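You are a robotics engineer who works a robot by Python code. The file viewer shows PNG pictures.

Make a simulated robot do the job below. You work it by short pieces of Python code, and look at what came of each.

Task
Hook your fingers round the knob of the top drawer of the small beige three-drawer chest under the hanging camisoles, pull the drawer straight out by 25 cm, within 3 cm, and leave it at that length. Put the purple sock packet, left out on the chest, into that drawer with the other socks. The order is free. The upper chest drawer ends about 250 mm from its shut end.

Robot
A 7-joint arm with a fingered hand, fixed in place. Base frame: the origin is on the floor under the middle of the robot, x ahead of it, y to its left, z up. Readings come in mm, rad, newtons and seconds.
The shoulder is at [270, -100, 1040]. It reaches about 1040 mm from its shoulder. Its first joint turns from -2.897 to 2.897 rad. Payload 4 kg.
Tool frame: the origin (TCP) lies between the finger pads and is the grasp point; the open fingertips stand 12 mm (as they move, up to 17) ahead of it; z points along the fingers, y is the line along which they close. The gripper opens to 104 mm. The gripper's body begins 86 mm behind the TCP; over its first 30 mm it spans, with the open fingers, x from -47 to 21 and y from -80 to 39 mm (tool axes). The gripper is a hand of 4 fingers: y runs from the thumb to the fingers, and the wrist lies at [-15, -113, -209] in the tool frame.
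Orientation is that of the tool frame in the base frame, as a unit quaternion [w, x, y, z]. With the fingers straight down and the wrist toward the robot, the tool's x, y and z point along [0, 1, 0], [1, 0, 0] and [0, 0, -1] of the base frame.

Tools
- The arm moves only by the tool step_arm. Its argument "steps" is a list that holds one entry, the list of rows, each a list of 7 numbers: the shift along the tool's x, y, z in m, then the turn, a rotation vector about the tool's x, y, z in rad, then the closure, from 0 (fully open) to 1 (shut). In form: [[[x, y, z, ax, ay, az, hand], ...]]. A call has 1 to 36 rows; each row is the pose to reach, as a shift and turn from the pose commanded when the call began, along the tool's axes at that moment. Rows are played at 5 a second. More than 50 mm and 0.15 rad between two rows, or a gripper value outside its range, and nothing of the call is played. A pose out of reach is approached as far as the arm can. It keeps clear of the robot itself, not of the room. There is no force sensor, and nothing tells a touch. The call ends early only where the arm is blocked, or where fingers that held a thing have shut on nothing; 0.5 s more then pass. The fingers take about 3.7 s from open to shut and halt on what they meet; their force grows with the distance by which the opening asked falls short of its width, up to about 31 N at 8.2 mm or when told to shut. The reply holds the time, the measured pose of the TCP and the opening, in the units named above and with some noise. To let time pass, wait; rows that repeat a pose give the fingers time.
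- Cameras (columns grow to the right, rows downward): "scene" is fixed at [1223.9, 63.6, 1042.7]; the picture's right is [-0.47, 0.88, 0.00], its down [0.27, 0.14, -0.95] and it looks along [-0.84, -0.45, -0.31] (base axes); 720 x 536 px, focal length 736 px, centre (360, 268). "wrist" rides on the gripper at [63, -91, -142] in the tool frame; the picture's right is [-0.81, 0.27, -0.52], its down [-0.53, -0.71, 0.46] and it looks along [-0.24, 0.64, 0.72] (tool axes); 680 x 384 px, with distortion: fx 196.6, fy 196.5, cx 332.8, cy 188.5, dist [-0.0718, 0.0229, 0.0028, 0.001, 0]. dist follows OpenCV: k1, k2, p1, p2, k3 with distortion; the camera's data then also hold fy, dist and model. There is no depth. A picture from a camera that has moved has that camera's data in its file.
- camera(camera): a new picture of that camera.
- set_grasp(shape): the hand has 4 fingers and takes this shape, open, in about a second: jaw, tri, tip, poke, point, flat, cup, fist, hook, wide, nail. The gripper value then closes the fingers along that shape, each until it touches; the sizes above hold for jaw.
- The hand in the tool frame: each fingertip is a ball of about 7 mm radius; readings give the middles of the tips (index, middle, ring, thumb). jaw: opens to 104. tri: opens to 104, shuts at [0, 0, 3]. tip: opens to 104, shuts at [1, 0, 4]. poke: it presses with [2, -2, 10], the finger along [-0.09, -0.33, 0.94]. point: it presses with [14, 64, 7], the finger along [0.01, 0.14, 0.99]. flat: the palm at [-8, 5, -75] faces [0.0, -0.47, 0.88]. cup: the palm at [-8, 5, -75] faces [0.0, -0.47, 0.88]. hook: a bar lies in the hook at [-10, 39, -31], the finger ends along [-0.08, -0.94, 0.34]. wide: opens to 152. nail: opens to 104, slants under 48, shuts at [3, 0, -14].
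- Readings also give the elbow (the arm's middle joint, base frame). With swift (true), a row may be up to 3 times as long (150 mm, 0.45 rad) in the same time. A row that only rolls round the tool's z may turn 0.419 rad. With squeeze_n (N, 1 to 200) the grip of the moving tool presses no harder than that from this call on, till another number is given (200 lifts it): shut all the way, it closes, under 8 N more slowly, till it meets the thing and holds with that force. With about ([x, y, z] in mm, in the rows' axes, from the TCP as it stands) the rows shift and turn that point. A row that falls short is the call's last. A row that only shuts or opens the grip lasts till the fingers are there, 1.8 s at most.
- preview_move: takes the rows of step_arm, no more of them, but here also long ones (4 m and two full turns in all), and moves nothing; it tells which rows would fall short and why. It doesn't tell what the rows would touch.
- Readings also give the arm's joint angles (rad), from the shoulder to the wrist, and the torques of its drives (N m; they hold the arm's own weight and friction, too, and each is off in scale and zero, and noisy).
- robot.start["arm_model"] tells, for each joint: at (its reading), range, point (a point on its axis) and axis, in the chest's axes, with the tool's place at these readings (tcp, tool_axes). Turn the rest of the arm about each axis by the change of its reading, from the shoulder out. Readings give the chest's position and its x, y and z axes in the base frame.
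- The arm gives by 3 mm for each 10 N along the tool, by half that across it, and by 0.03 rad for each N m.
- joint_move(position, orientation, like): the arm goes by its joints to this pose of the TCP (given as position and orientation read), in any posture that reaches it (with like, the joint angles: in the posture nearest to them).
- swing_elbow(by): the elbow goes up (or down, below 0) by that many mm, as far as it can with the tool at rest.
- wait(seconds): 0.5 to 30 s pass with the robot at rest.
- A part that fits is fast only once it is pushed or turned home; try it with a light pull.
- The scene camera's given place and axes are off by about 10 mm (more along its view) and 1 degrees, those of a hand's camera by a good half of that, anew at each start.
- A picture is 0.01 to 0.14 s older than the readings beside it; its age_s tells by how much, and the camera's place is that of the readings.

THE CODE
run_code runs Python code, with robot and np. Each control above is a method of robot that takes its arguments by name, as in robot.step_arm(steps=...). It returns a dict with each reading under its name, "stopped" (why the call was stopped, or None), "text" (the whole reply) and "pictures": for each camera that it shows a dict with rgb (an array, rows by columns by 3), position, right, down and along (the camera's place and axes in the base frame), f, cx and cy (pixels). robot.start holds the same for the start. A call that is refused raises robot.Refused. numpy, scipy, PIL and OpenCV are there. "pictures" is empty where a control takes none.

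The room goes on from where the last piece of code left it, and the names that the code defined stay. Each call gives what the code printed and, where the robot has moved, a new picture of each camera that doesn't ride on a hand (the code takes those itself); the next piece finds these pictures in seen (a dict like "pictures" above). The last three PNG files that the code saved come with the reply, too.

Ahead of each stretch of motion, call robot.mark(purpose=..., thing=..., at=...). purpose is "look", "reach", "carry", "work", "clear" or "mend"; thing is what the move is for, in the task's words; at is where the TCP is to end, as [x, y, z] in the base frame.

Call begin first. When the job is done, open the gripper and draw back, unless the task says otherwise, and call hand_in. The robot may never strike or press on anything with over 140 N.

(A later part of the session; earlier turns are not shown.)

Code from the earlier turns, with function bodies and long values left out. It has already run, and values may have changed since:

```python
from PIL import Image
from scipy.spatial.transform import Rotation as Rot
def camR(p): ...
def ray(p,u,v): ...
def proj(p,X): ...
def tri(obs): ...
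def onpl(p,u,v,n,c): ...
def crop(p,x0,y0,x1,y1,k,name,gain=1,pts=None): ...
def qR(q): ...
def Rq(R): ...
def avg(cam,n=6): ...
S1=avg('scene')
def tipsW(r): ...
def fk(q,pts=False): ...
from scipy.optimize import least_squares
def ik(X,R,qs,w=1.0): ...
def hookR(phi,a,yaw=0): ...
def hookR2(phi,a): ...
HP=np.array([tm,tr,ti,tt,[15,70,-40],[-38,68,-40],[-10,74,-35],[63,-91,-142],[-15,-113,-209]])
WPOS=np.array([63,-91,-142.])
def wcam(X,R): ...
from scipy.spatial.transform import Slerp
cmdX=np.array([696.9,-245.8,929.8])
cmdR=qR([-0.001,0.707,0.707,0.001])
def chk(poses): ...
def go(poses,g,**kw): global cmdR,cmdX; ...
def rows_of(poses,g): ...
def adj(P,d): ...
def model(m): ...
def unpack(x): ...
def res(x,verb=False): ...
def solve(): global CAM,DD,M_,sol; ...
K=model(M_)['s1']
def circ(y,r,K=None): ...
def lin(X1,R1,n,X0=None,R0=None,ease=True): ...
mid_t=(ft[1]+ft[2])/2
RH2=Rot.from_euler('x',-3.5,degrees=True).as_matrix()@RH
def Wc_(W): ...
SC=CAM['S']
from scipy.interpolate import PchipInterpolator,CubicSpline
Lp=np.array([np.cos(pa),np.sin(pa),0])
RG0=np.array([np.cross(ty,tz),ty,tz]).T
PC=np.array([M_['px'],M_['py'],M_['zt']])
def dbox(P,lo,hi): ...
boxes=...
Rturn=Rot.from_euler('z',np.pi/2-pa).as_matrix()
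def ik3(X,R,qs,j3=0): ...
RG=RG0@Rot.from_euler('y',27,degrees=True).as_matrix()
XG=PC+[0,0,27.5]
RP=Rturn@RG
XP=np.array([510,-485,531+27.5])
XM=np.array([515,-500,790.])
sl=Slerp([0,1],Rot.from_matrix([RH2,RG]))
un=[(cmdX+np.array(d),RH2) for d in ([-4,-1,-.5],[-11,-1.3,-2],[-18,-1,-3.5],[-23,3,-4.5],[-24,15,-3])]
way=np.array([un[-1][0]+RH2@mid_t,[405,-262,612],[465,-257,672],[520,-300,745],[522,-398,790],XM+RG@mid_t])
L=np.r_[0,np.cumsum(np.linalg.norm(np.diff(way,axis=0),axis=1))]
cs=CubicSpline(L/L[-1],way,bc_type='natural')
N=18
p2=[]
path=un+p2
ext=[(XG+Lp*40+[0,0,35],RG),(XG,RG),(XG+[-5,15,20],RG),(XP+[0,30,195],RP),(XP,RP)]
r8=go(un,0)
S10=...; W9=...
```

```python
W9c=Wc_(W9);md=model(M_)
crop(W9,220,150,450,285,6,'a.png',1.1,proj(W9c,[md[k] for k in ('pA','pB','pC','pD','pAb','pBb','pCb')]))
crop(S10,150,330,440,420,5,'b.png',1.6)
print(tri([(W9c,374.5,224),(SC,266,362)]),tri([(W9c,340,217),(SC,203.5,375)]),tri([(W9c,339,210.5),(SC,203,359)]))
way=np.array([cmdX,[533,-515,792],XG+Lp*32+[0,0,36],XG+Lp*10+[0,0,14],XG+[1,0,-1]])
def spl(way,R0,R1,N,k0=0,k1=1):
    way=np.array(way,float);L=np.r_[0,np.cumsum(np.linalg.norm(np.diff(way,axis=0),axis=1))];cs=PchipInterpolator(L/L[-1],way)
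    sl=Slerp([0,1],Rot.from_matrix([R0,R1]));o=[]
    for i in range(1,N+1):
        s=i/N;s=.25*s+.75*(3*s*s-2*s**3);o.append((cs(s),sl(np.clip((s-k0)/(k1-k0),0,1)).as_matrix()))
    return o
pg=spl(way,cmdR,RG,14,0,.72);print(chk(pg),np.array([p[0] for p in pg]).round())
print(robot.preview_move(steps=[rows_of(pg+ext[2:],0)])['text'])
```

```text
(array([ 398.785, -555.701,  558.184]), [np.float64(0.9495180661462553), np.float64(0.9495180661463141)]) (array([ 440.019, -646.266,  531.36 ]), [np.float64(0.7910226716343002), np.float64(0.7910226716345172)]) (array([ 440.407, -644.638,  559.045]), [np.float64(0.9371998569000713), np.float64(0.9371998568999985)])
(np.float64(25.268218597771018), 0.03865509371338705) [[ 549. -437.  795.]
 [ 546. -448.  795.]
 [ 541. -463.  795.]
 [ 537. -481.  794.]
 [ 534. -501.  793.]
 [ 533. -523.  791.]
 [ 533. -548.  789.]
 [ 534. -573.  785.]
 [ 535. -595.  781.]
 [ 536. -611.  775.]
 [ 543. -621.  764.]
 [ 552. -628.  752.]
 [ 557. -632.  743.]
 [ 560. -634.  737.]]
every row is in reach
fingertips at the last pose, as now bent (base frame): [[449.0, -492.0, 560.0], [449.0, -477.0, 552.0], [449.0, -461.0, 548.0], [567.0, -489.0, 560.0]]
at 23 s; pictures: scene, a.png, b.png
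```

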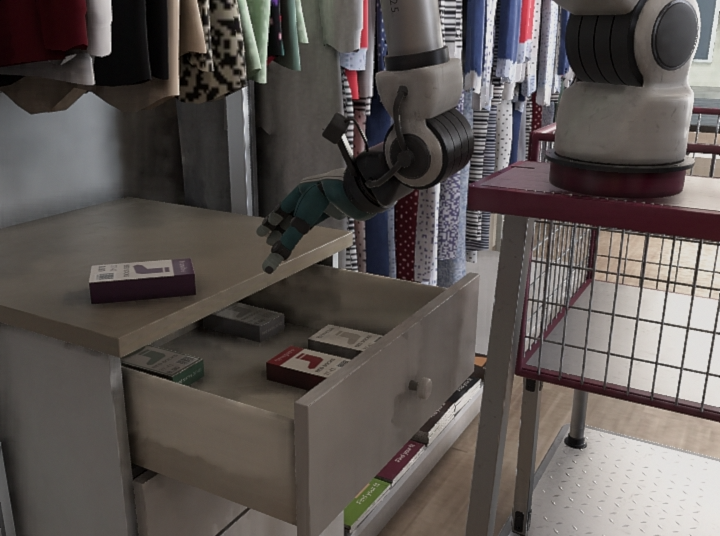

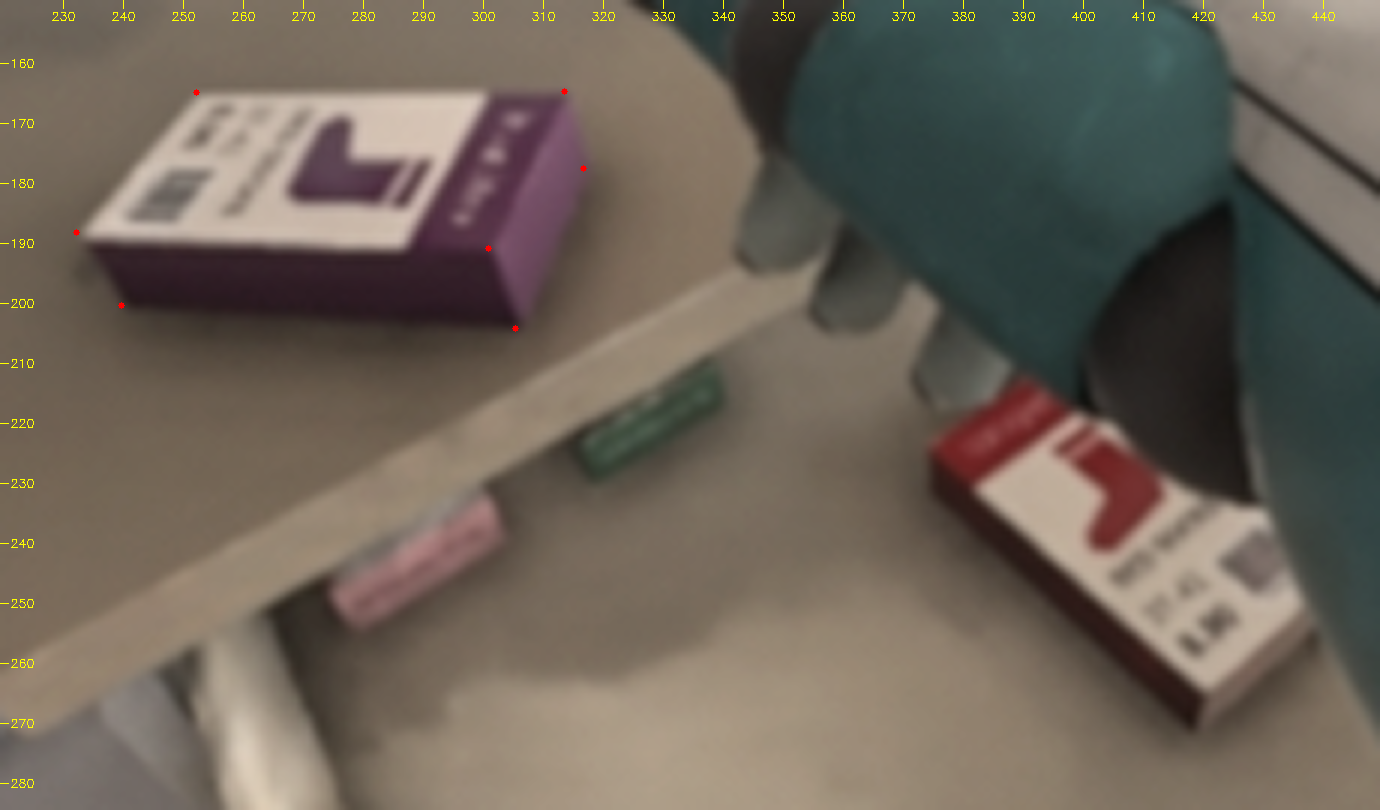

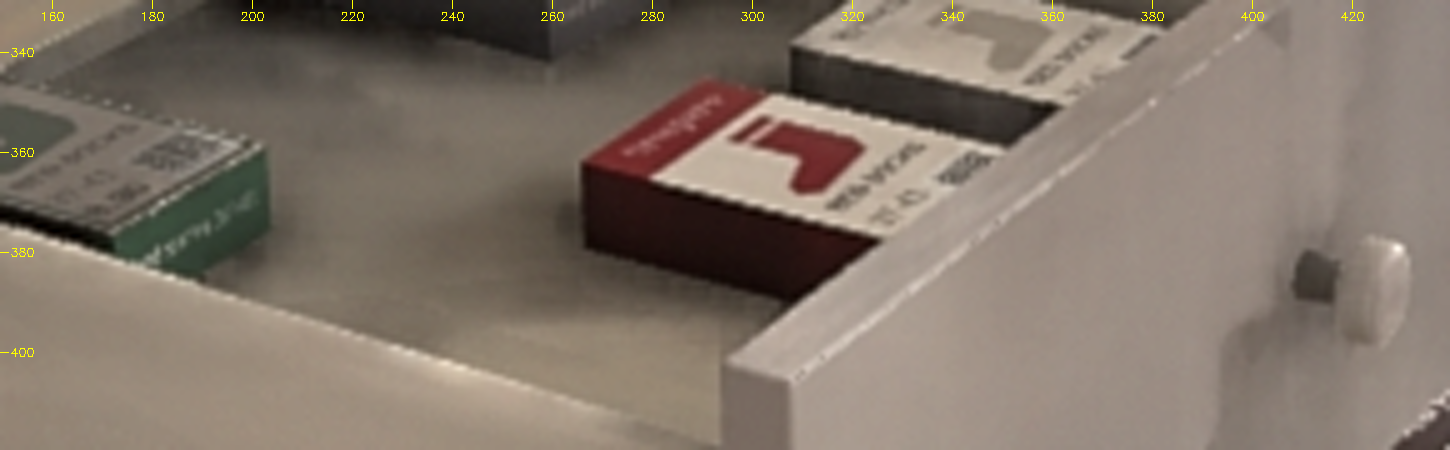

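```python
r11=go(pg,[0]*10+[.03,.06,.09,.09],squeeze_n=12)
S11=avg('scene',3);W11=avg('wrist',3)
print((tipsW(r11)-PC)@RG0)
crop(S11,40,100,300,330,4,'a.png',1.6,proj(SC,tipsW(r11)))
crop(W11,150,80,500,384,3,'b.png',1.1)
```

```text
time: 26.4
position: [558.6, -634.4, 738.7]
orientation: [0.091, 0.9, -0.367, 0.216]
grip_width: 93.5
shape: jaw
fingertips: [[5.8, 53.9, 4.1], [-11.0, 53.6, 3.0], [-27.6, 54.9, 0.0], [-0.4, -54.4, 2.6]]
joint angles: [0.812, 0.887, -0.124, 2.04, -2.053, 0.586, -2.648]
joint torques: [1.23, -25.78, -0.89, -2.23, -0.12, 0.88, 0.06]
elbow: [507.6, -362.1, 1275.3]
joints allow a turn about the tool's z of: [4.712, -0.698]

err [-1.661  0.035  1.599] [-0.005  0.002 -0.004]
[[  6.336  54.365 -27.377]
 [ -9.117  54.044 -20.698]
 [-25.265  55.311 -15.809]
 [  0.529 -53.947 -25.317]]
at 26 s; pictures: scene, a.png, b.png
```

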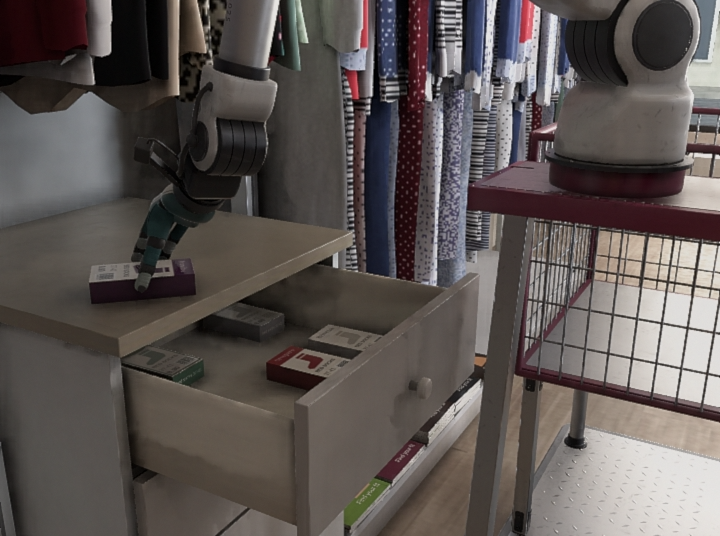

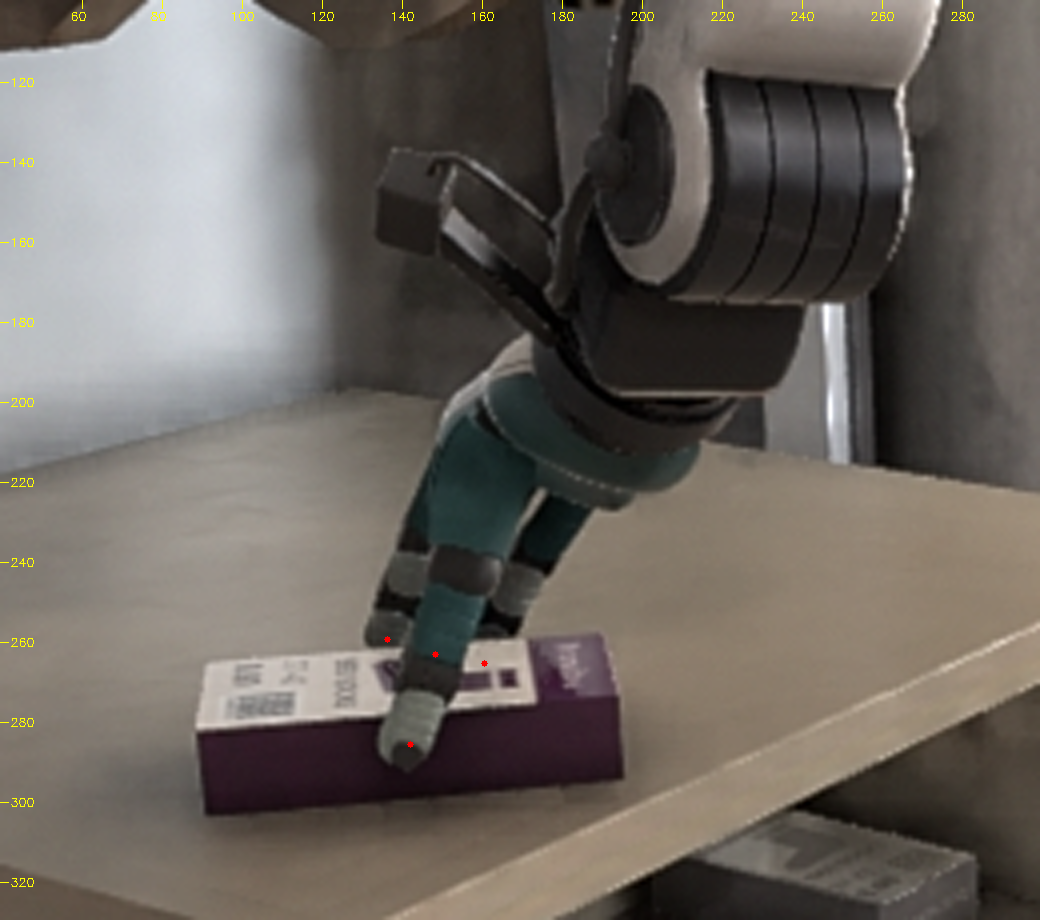

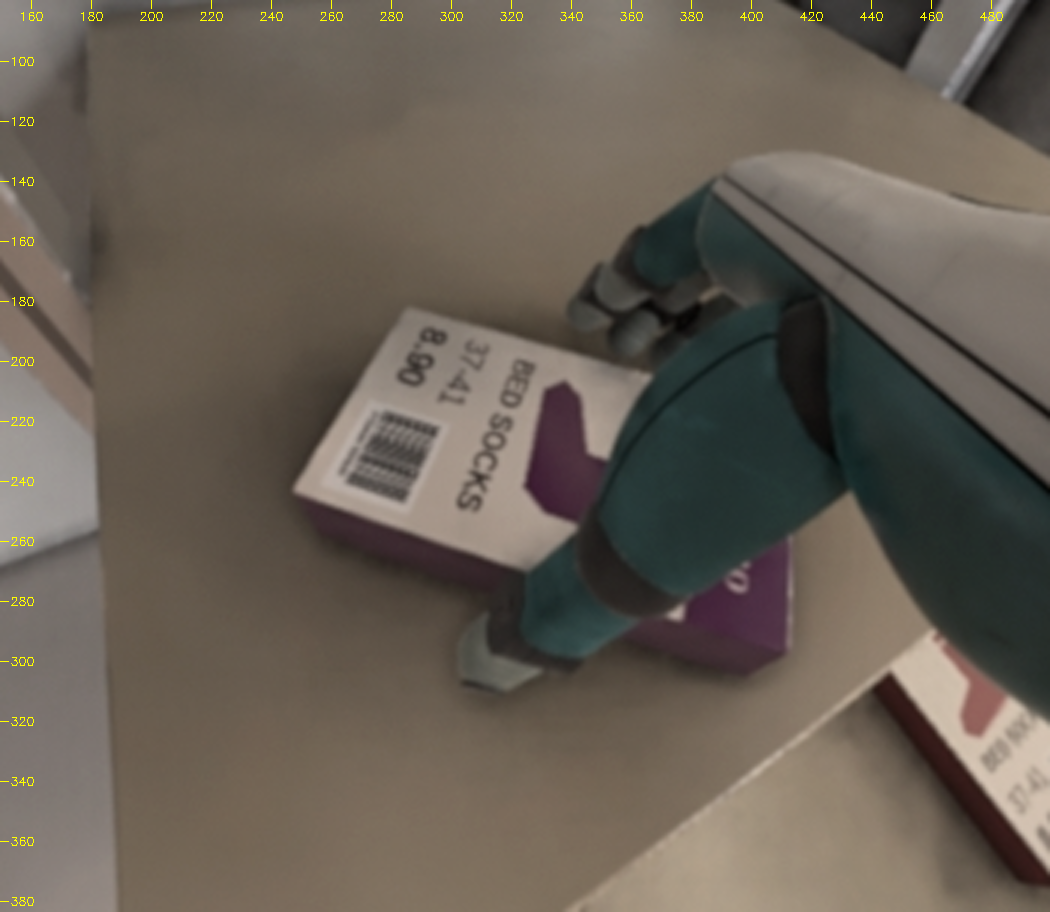

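```python
X1=cmdX+[0,0,-6]
r12=go([(cmdX+[0,0,-4],RG),(X1,RG),(X1,RG)],[.13,.2,1],squeeze_n=12)
S12=avg('scene',3);W12=avg('wrist',3)
print((tipsW(r12)-PC)@RG0)
crop(S12,40,180,260,330,5,'a.png',1.6,proj(SC,tipsW(r12)))
crop(W12,150,80,500,384,3,'b.png',1.1)
```

```text
time: 28.4
position: [556.9, -634.9, 733.3]
orientation: [0.091, 0.9, -0.367, 0.216]
grip_width: 64.3
shape: jaw
fingertips: [[6.3, 39.3, 4.2], [-11.4, 38.8, 4.7], [-27.0, 39.1, -0.1], [1.1, -40.2, 2.9]]
joint angles: [0.813, 0.899, -0.12, 2.037, -2.065, 0.593, -2.634]
joint torques: [0.62, -25.56, -1.49, -2.62, 0.04, 0.86, 0.03]
elbow: [511.2, -361.6, 1272.5]
joints allow a turn about the tool's z of: [4.712, -0.698]

err [-3.361 -0.465  2.199] [-0.005  0.002 -0.004]
[[  6.011  41.311 -22.039]
 [ -9.514  40.799 -13.524]
 [-25.588  41.055 -10.688]
 [  1.08  -38.2   -20.408]]
at 28 s; pictures: scene, a.png, b.png
```

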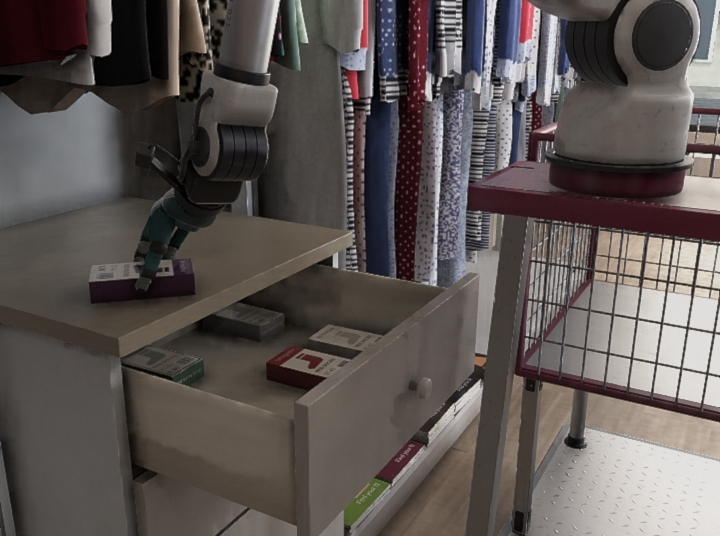

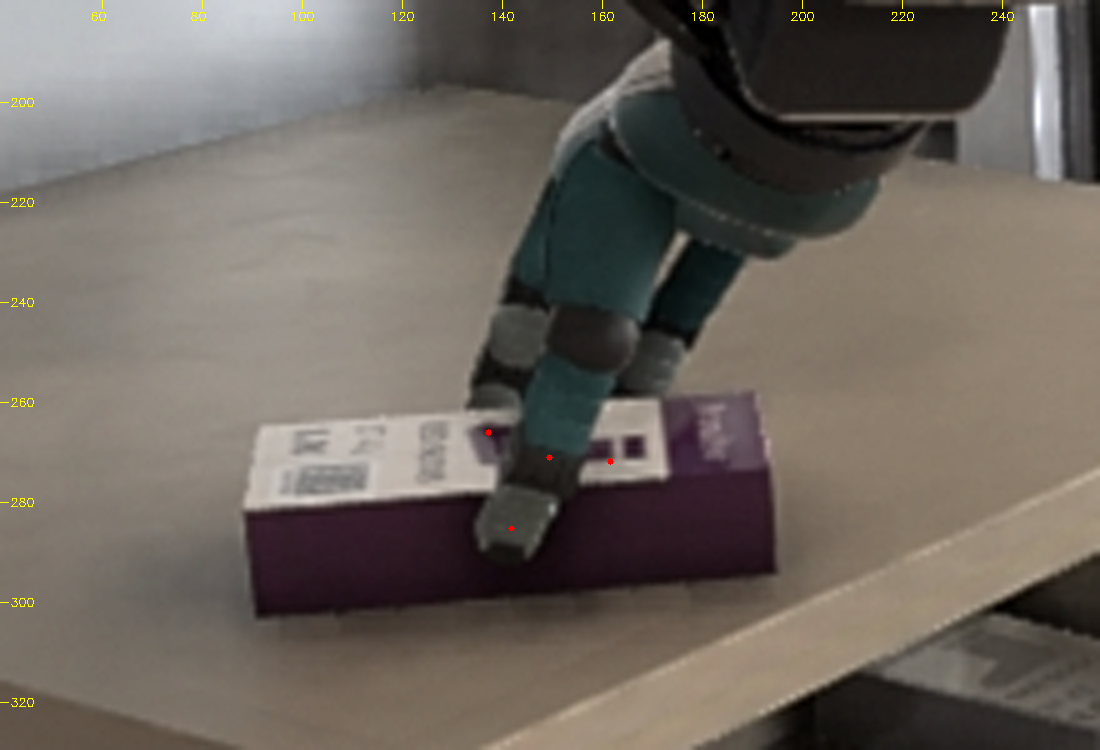

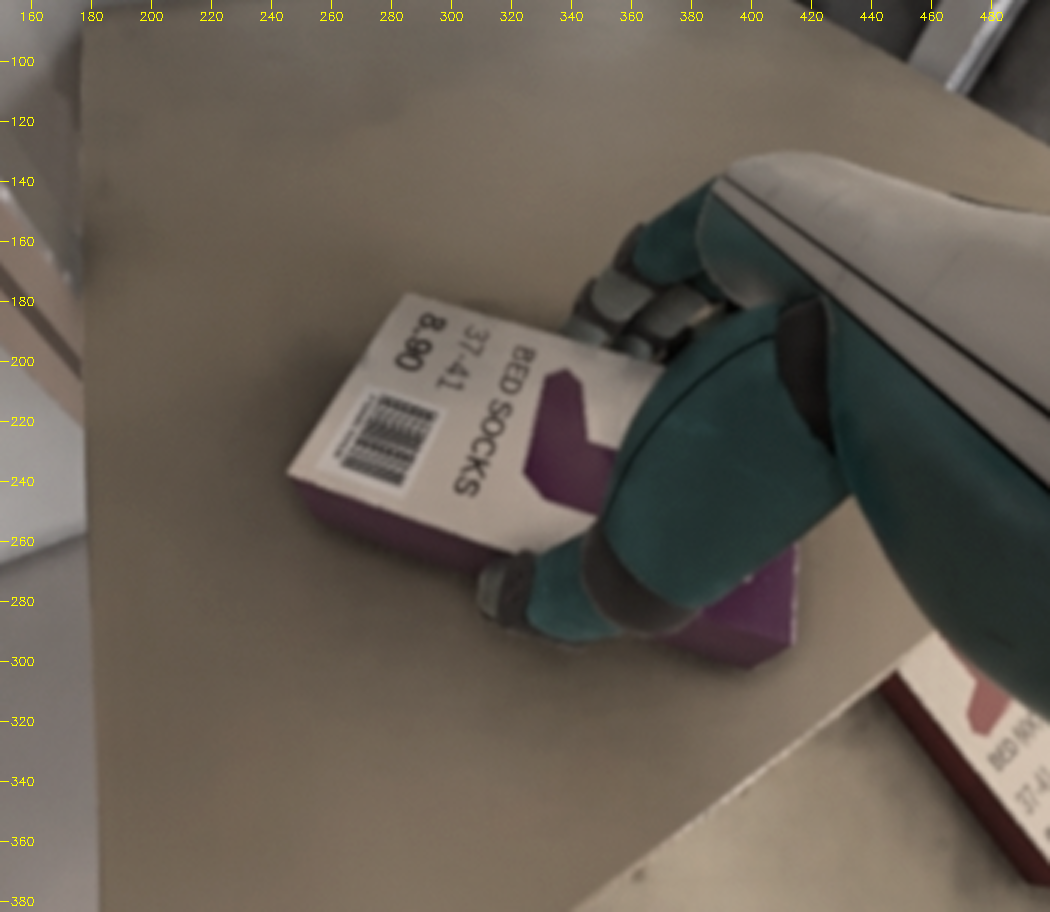

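```python
XGc=cmdX.copy();XP=np.array([499,-487,XGc[2]-181.])
robot.mark(purpose='carry',thing='purple sock packet',at=XP.round().tolist())
way=[cmdX,cmdX+[-3,6,20],cmdX+[-20,70,30],[510,-470,750],[501,-452,700],[499,-458,645],[499,-480,590]]
pc=spl(way,RG,RP,20,.06,.68);print(chk(pc))
pk_t=(np.array([md[k] for k in ('pA','pB','pC','pD','pAb','pBb','pCb')]+[md['pD']-[0,0,30]])-np.array(r12['position']))@qR(r12['orientation'])
pk_s=np.array([a+(b-a)*s for a in pk_t for b in pk_t for s in np.linspace(0,1,7)])
boxes['side']=([648,-600,510],[668,-319,658])
for X,R in pc+[(XP,RP)]:
    print(X.round(),'pk-top',int(dbox(X+pk_s@R.T,*boxes['top']).min()),'wrist',[int(dbox(X+R@HP[-1],*boxes[k])) for k in ('front','side','top')],'cam',int(dbox(X+R@WPOS,*boxes['top'])))
pv=robot.preview_move(steps=[rows_of(pc+[(XP,RP)],1)]);print(pv['text'])
if 'every row' in pv['text']:
    r13=go(pc,1)
    S13=avg('scene',3);W13=avg('wrist',3)
    PK=np.array(r13['position'])+pk_t@qR(r13['orientation']).T
    crop(S13,140,160,460,450,4,'a.png',1.6,proj(SC,PK))
    crop(W13,0,0,680,384,2,'b.png',1.1,proj(Wc_(W13),PK))
```

```text
(np.float64(27.39921054699754), 0.0883337799745579)
[ 559. -633.  739.] pk-top 4 wrist [284, 274, 217] cam 182
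[ 558. -630.  749.] pk-top 14 wrist [291, 284, 228] cam 192
[ 556. -624.  753.] pk-top 19 wrist [292, 288, 234] cam 197
[ 552. -610.  757.] pk-top 22 wrist [289, 290, 242] cam 201
[ 547. -590.  760.] pk-top 25 wrist [283, 291, 252] cam 204
[ 541. -568.  761.] pk-top 26 wrist [276, 291, 262] cam 207
[ 535. -546.  761.] pk-top 26 wrist [270, 289, 272] cam 210
[ 527. -520.  759.] pk-top 24 wrist [263, 286, 282] cam 214
[ 519. -495.  756.] pk-top 21 wrist [257, 283, 292] cam 217
[ 512. -475.  752.] pk-top 17 wrist [251, 278, 297] cam 219
[ 507. -463.  742.] pk-top 13 wrist [241, 267, 293] cam 212
[ 503. -454.  716.] pk-top 21 wrist [215, 240, 275] cam 191
[ 501. -452.  692.] pk-top 25 wrist [192, 216, 256] cam 169
[ 499. -454.  670.] pk-top 25 wrist [170, 194, 241] cam 150
[ 499. -457.  650.] pk-top 35 wrist [151, 174, 227] cam 133
[ 499. -461.  632.] pk-top 49 wrist [134, 157, 215] cam 118
[ 499. -466.  617.] pk-top 62 wrist [121, 143, 204] cam 105
[ 499. -472.  605.] pk-top 74 wrist [112, 131, 194] cam 94
[ 499. -477.  596.] pk-top 83 wrist [106, 122, 186] cam 85
[ 499. -480.  590.] pk-top 88 wrist [102, 117, 181] cam 79
[ 499. -487.  550.] pk-top 128 wrist [76, 80, 166] cam 65
every row is in reach
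fingertips at the last pose, as now bent (base frame): [[458.0, -494.0, 551.0], [458.0, -479.0, 543.0], [458.0, -463.0, 539.0], [537.0, -489.0, 550.0]]
time: 32.8
position: [496.4, -481.4, 592.9]
orientation: [-0.165, -0.687, 0.688, -0.166]
grip_width: 64.6
shape: jaw
fingertips: [[6.3, 38.5, 3.7], [-11.4, 38.8, 4.7], [-27.0, 39.1, -0.1], [0.2, -41.1, 3.2]]
joint angles: [0.641, 1.211, -0.035, 1.977, -1.236, 0.731, -2.384]
joint torques: [0.66, -27.12, -1.07, 0.93, -0.01, 0.83, 0.1]
elbow: [597.5, -346.5, 1152.2]
joints allow a turn about the tool's z of: [4.712, -2.269]

err [-2.6 -1.4  2.9] [-0.001 -0.002 -0.001]
at 33 s; pictures: scene, a.png, b.png
```

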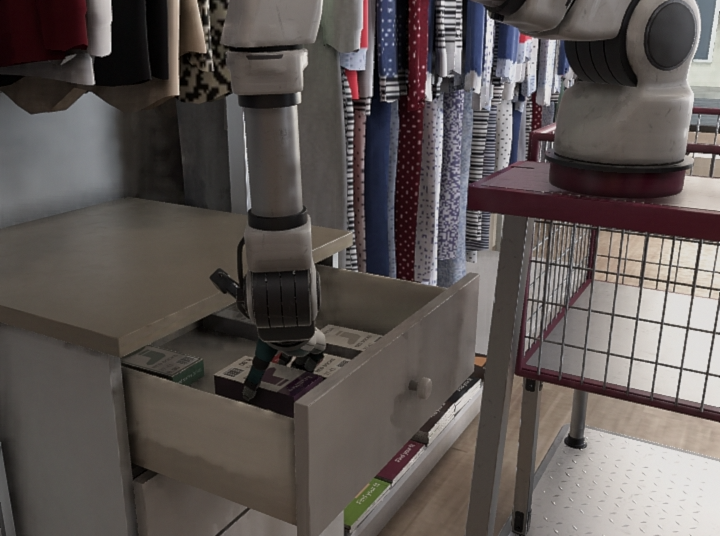

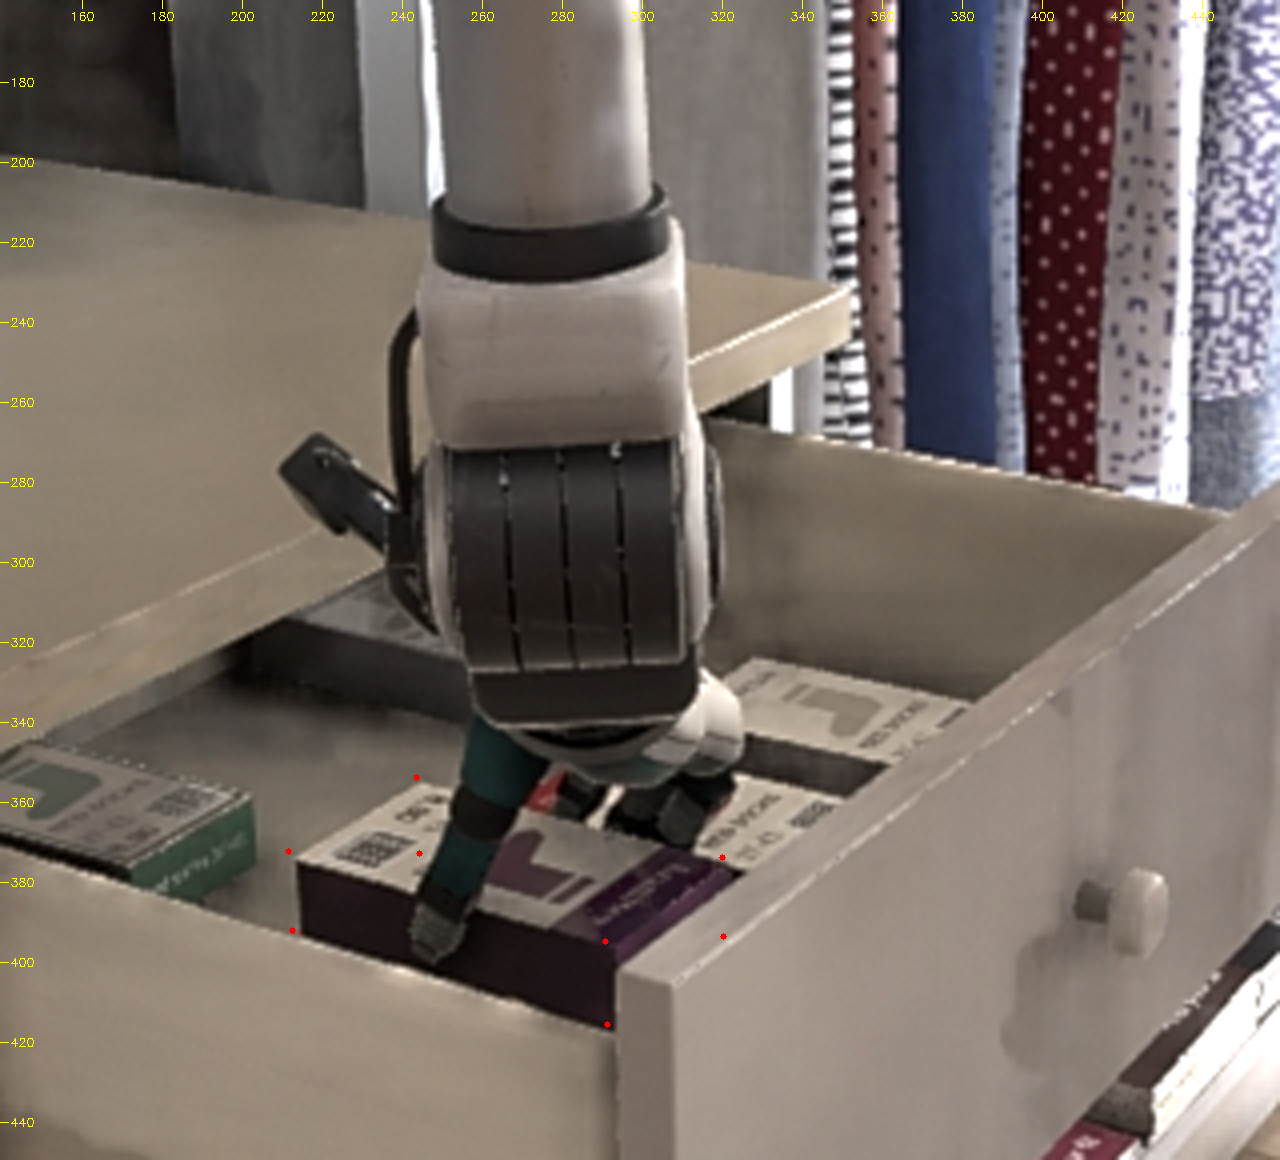

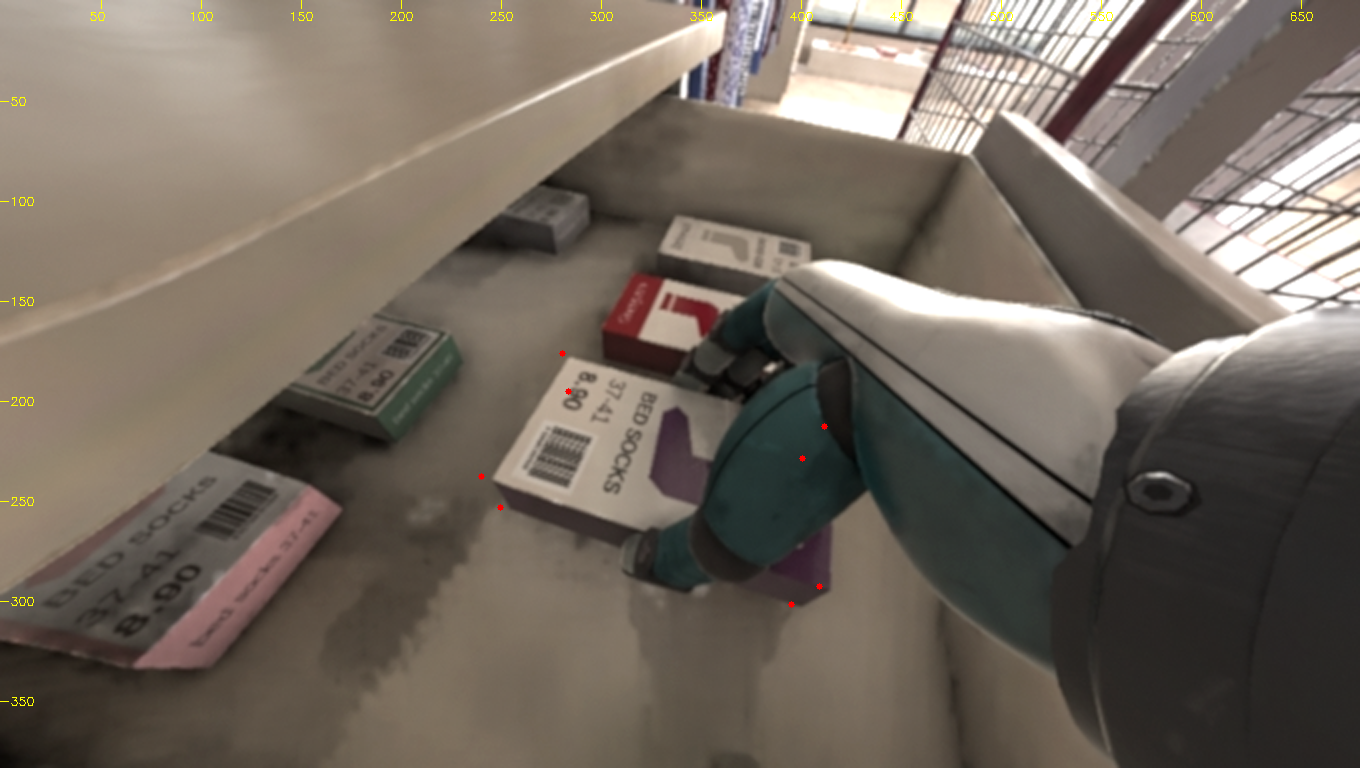

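```python
W13c=Wc_(W13)
print(onpl(W13c,486,77,[0,0,1],653),onpl(W13c,540,153,[0,0,1],653),onpl(W13c,474,330,[0,0,1],530),onpl(W9c,440,345,[0,0,1],653))
print(tri([(W13c,301,160),(SC,266,362)]),tri([(W13c,301.5,179),(SC,266.5,379)]),tri([(W13c,226.5,167),(SC,203,358.5)]),tri([(W13c,231,184),(SC,203.5,375)]))
print(tri([(W13c,246,239),(SC,213.5,374.5)]),tri([(W13c,283.5,178),(SC,245,355)]),PK[[1,3]])
S12c=SC
print(tri([(SC,188,200),(dict(SC,position=np.array(r12['position'])+qR(r12['orientation'])@qR(r13['orientation']).T@(SC['position']-r13['position']),**{k:qR(r12['orientation'])@qR(r13['orientation']).T@SC[k] for k in ('right','down','along')}),260,340)]))
```

```text
[ 194.643 -322.349  653.   ] [ 400.326 -323.798  653.   ] [ 524.903 -328.071  530.   ] [ 501.973 -326.216  653.   ]
(array([ 390.958, -560.141,  555.574]), [np.float64(2.391234413152518), np.float64(2.391234413152638)]) (array([ 402.035, -554.153,  531.608]), [np.float64(0.4076013736932037), np.float64(0.40760137369294136)]) (array([ 440.453, -643.938,  560.081]), [np.float64(1.3406612811863456), np.float64(1.3406612811863972)]) (array([ 448.658, -638.515,  537.174]), [np.float64(0.6460611354304001), np.float64(0.646061135430294)])
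(array([ 532.439, -544.682,  597.174]), [np.float64(0.44302315363185224), np.float64(0.44302315363178046)]) (array([ 463.856, -544.641,  598.768]), [np.float64(0.0261613636653014), np.float64(0.026161363665311)]) [[ 533.602 -547.485  600.116]
 [ 463.404 -547.667  599.627]]
(array([ 580.203, -522.751,  844.881]), [np.float64(6.557112053451702), np.float64(6.557112053451637)])
at 33 s; pictures: none, as the robot has not moved
```

```python
XP=np.array([499,-488,550.3])
r14=go([(np.array([499,y,z]),RP) for y,z in ((-483,581),(-486,569),(-488,559),(-488,553),(-488,550.3))],1)
if not r14['stopped']:
    robot.mark(purpose='clear',thing='purple sock packet',at=[530,-430,800])
    r15=go([(XP,RP)],0.08)
    W15=avg('wrist',3)
    crop(W15,0,0,680,384,2,'b.png',1.1)
```

```text
time: 34.1
position: [497.2, -487.2, 553.7]
orientation: [-0.166, -0.687, 0.688, -0.166]
grip_width: 65.0
shape: jaw
fingertips: [[6.3, 38.5, 3.7], [-11.4, 38.8, 4.7], [-27.0, 39.1, -0.1], [0.2, -41.1, 3.2]]
joint angles: [0.642, 1.307, -0.047, 1.894, -1.246, 0.719, -2.374]
joint torques: [0.44, -24.96, 0.23, 0.14, 0.01, -0.06, -0.12]
elbow: [604.7, -353.5, 1112.0]
joints allow a turn about the tool's z of: [4.887, -2.443]

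err [-1.8  0.8  3.4] [-0.003 -0.    -0.001]
time: 35.2
position: [497.3, -487.4, 550.6]
orientation: [-0.165, -0.687, 0.688, -0.167]
grip_width: 96.0
shape: jaw
fingertips: [[6.2, 55.2, 4.0], [-10.6, 55.6, 3.7], [-27.2, 56.7, -0.6], [0.6, -55.7, 3.6]]
joint angles: [0.644, 1.311, -0.047, 1.89, -1.248, 0.717, -2.372]
joint torques: [0.32, -26.63, -1.3, 1.23, 0.06, 0.75, 0.05]
elbow: [604.0, -354.1, 1110.1]
joints allow a turn about the tool's z of: [4.887, -2.443]

err [-1.7  0.6  0.3] [-0.003 -0.003 -0.001]
at 35 s; pictures: scene, b.png
```

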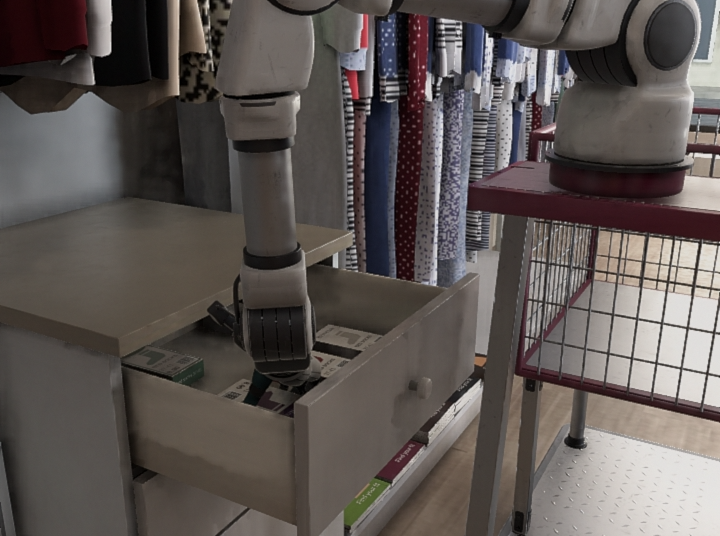

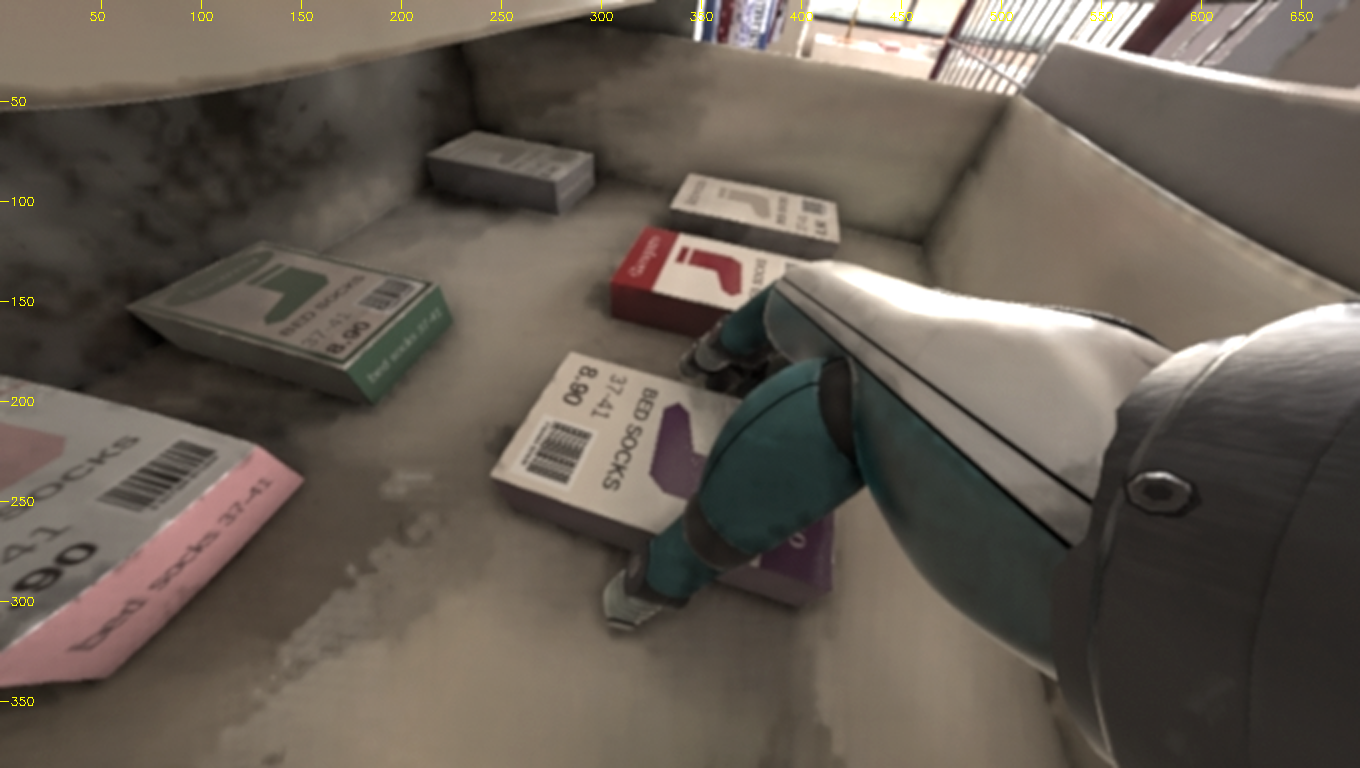

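```python
pu=spl([cmdX,[499,-484,600],[503,-462,700],[530,-430,800]],RP,RP,12);print(chk(pu))
pv=robot.preview_move(steps=[rows_of(pu,0)]);print(pv['text'])
if 'every row' in pv['text']:
    r16=go(pu,[.08,.08,.08,.04]+[0]*8)
    S16=avg('scene',4);W16=avg('wrist',3)
    Ko=K+[.6,247,0]
    crop(S16,395,365,445,410,18,'a.png',1.6,proj(SC,np.r_[circ(0,6,Ko),circ(25,14,Ko)]))
    crop(W16,0,0,680,384,2,'b.png',1.1)
    d=np.abs(S16['rgb'].astype(float)-S1['rgb']).max(2);Image.fromarray(np.clip(d*3,0,255).astype(np.uint8)).save('c.png')
```

```text
(np.float64(29.797236122963785), 6.627929543086915e-17)
every row is in reach
fingertips at the last pose, as now bent (base frame): [[473.0, -436.0, 801.0], [473.0, -421.0, 793.0], [471.0, -405.0, 789.0], [584.0, -431.0, 799.0]]
time: 38.1
position: [528.5, -429.9, 801.5]
orientation: [-0.165, -0.687, 0.688, -0.167]
grip_width: 97.3
shape: jaw
fingertips: [[6.2, 56.9, 3.0], [-11.6, 58.8, 4.6], [-27.3, 60.4, 0.2], [0.2, -58.6, 2.4]]
joint angles: [0.632, 0.698, 0.115, 2.21, -0.962, 0.965, -2.648]
joint torques: [0.3, -21.62, 0.61, -1.81, -0.12, 0.82, 0.07]
elbow: [517.0, -274.6, 1338.8]
joints allow a turn about the tool's z of: [2.793, -1.396]

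err [-1.5  0.1  1.5] [-0.003 -0.003 -0.001]
at 42 s; pictures: scene, a.png, b.png, c.png
```

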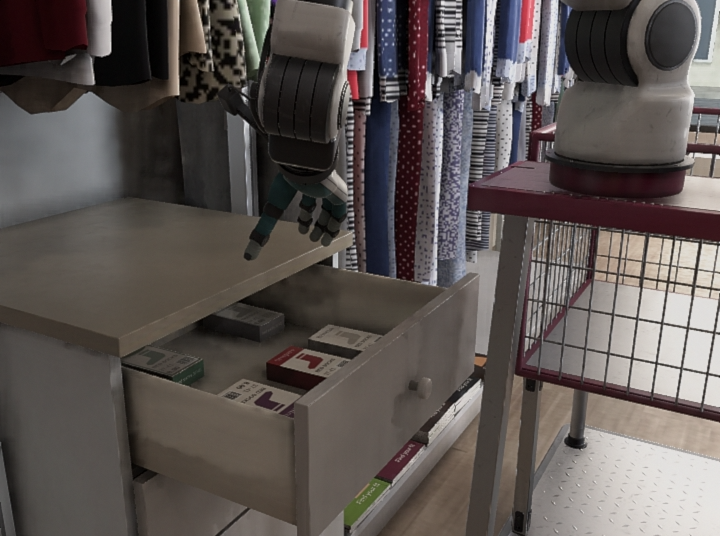

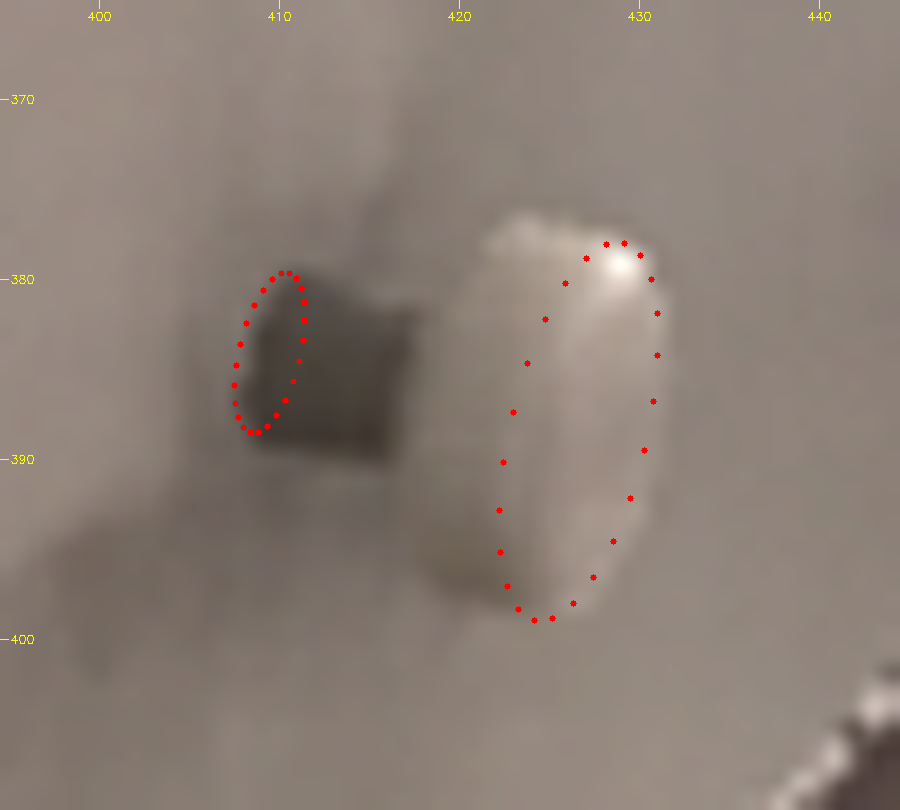

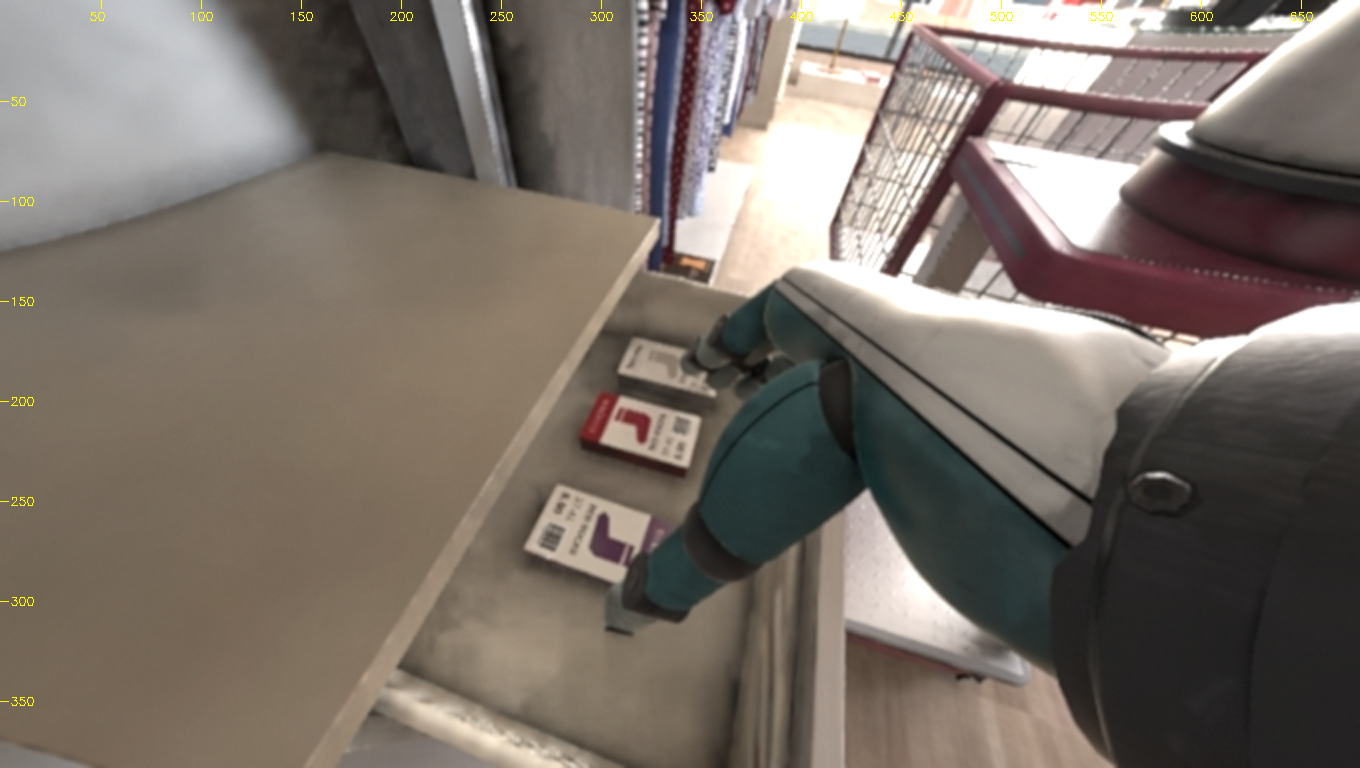

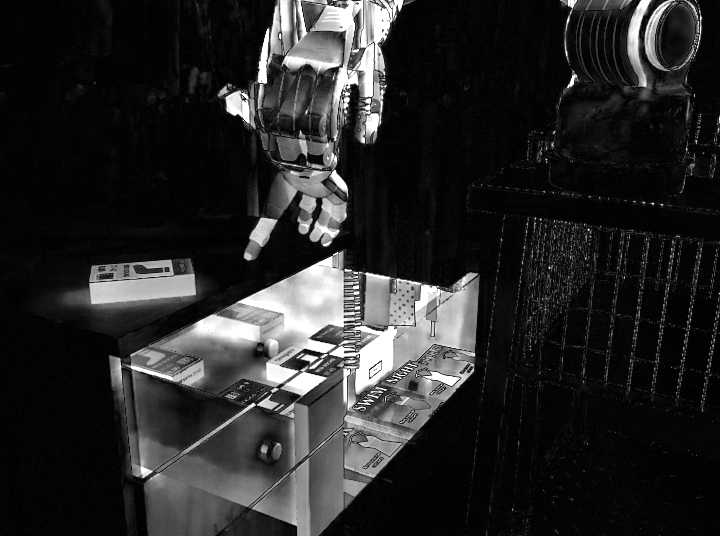

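```python
S17=avg('scene',4);W17=avg('wrist',3)
for n,a,b in (('a.png',S17,S16),('b.png',W17,W16)):
    d=np.abs(a['rgb'].astype(float)-b['rgb']).max(2);print(d.mean(),(d>25).sum());Image.fromarray(np.clip(d*5,0,255).astype(np.uint8)).save(n)
```

```text
0.8512256426202321 1
5.6376723345588236 38
at 47 s; pictures: a.png, b.png
```

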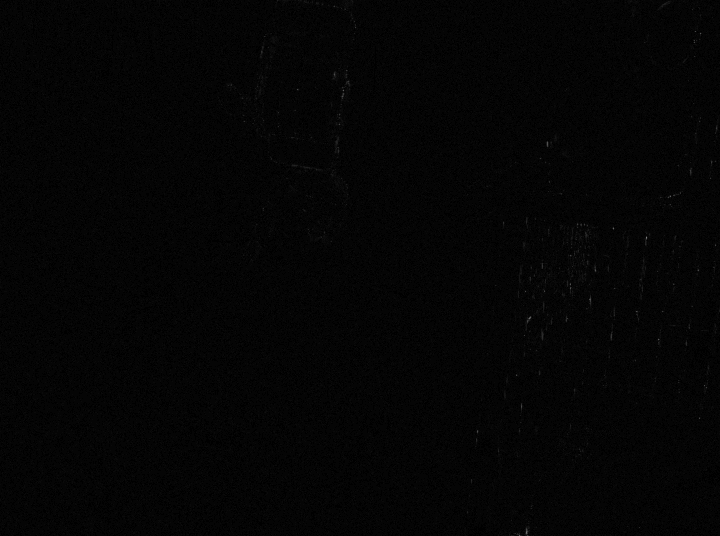

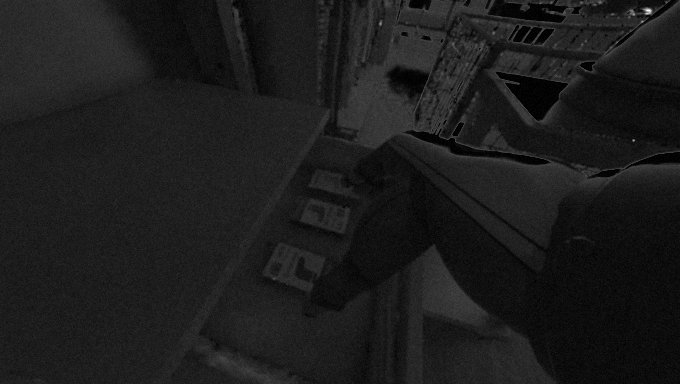

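Request:
hand_in()

```text
Handed in.
```

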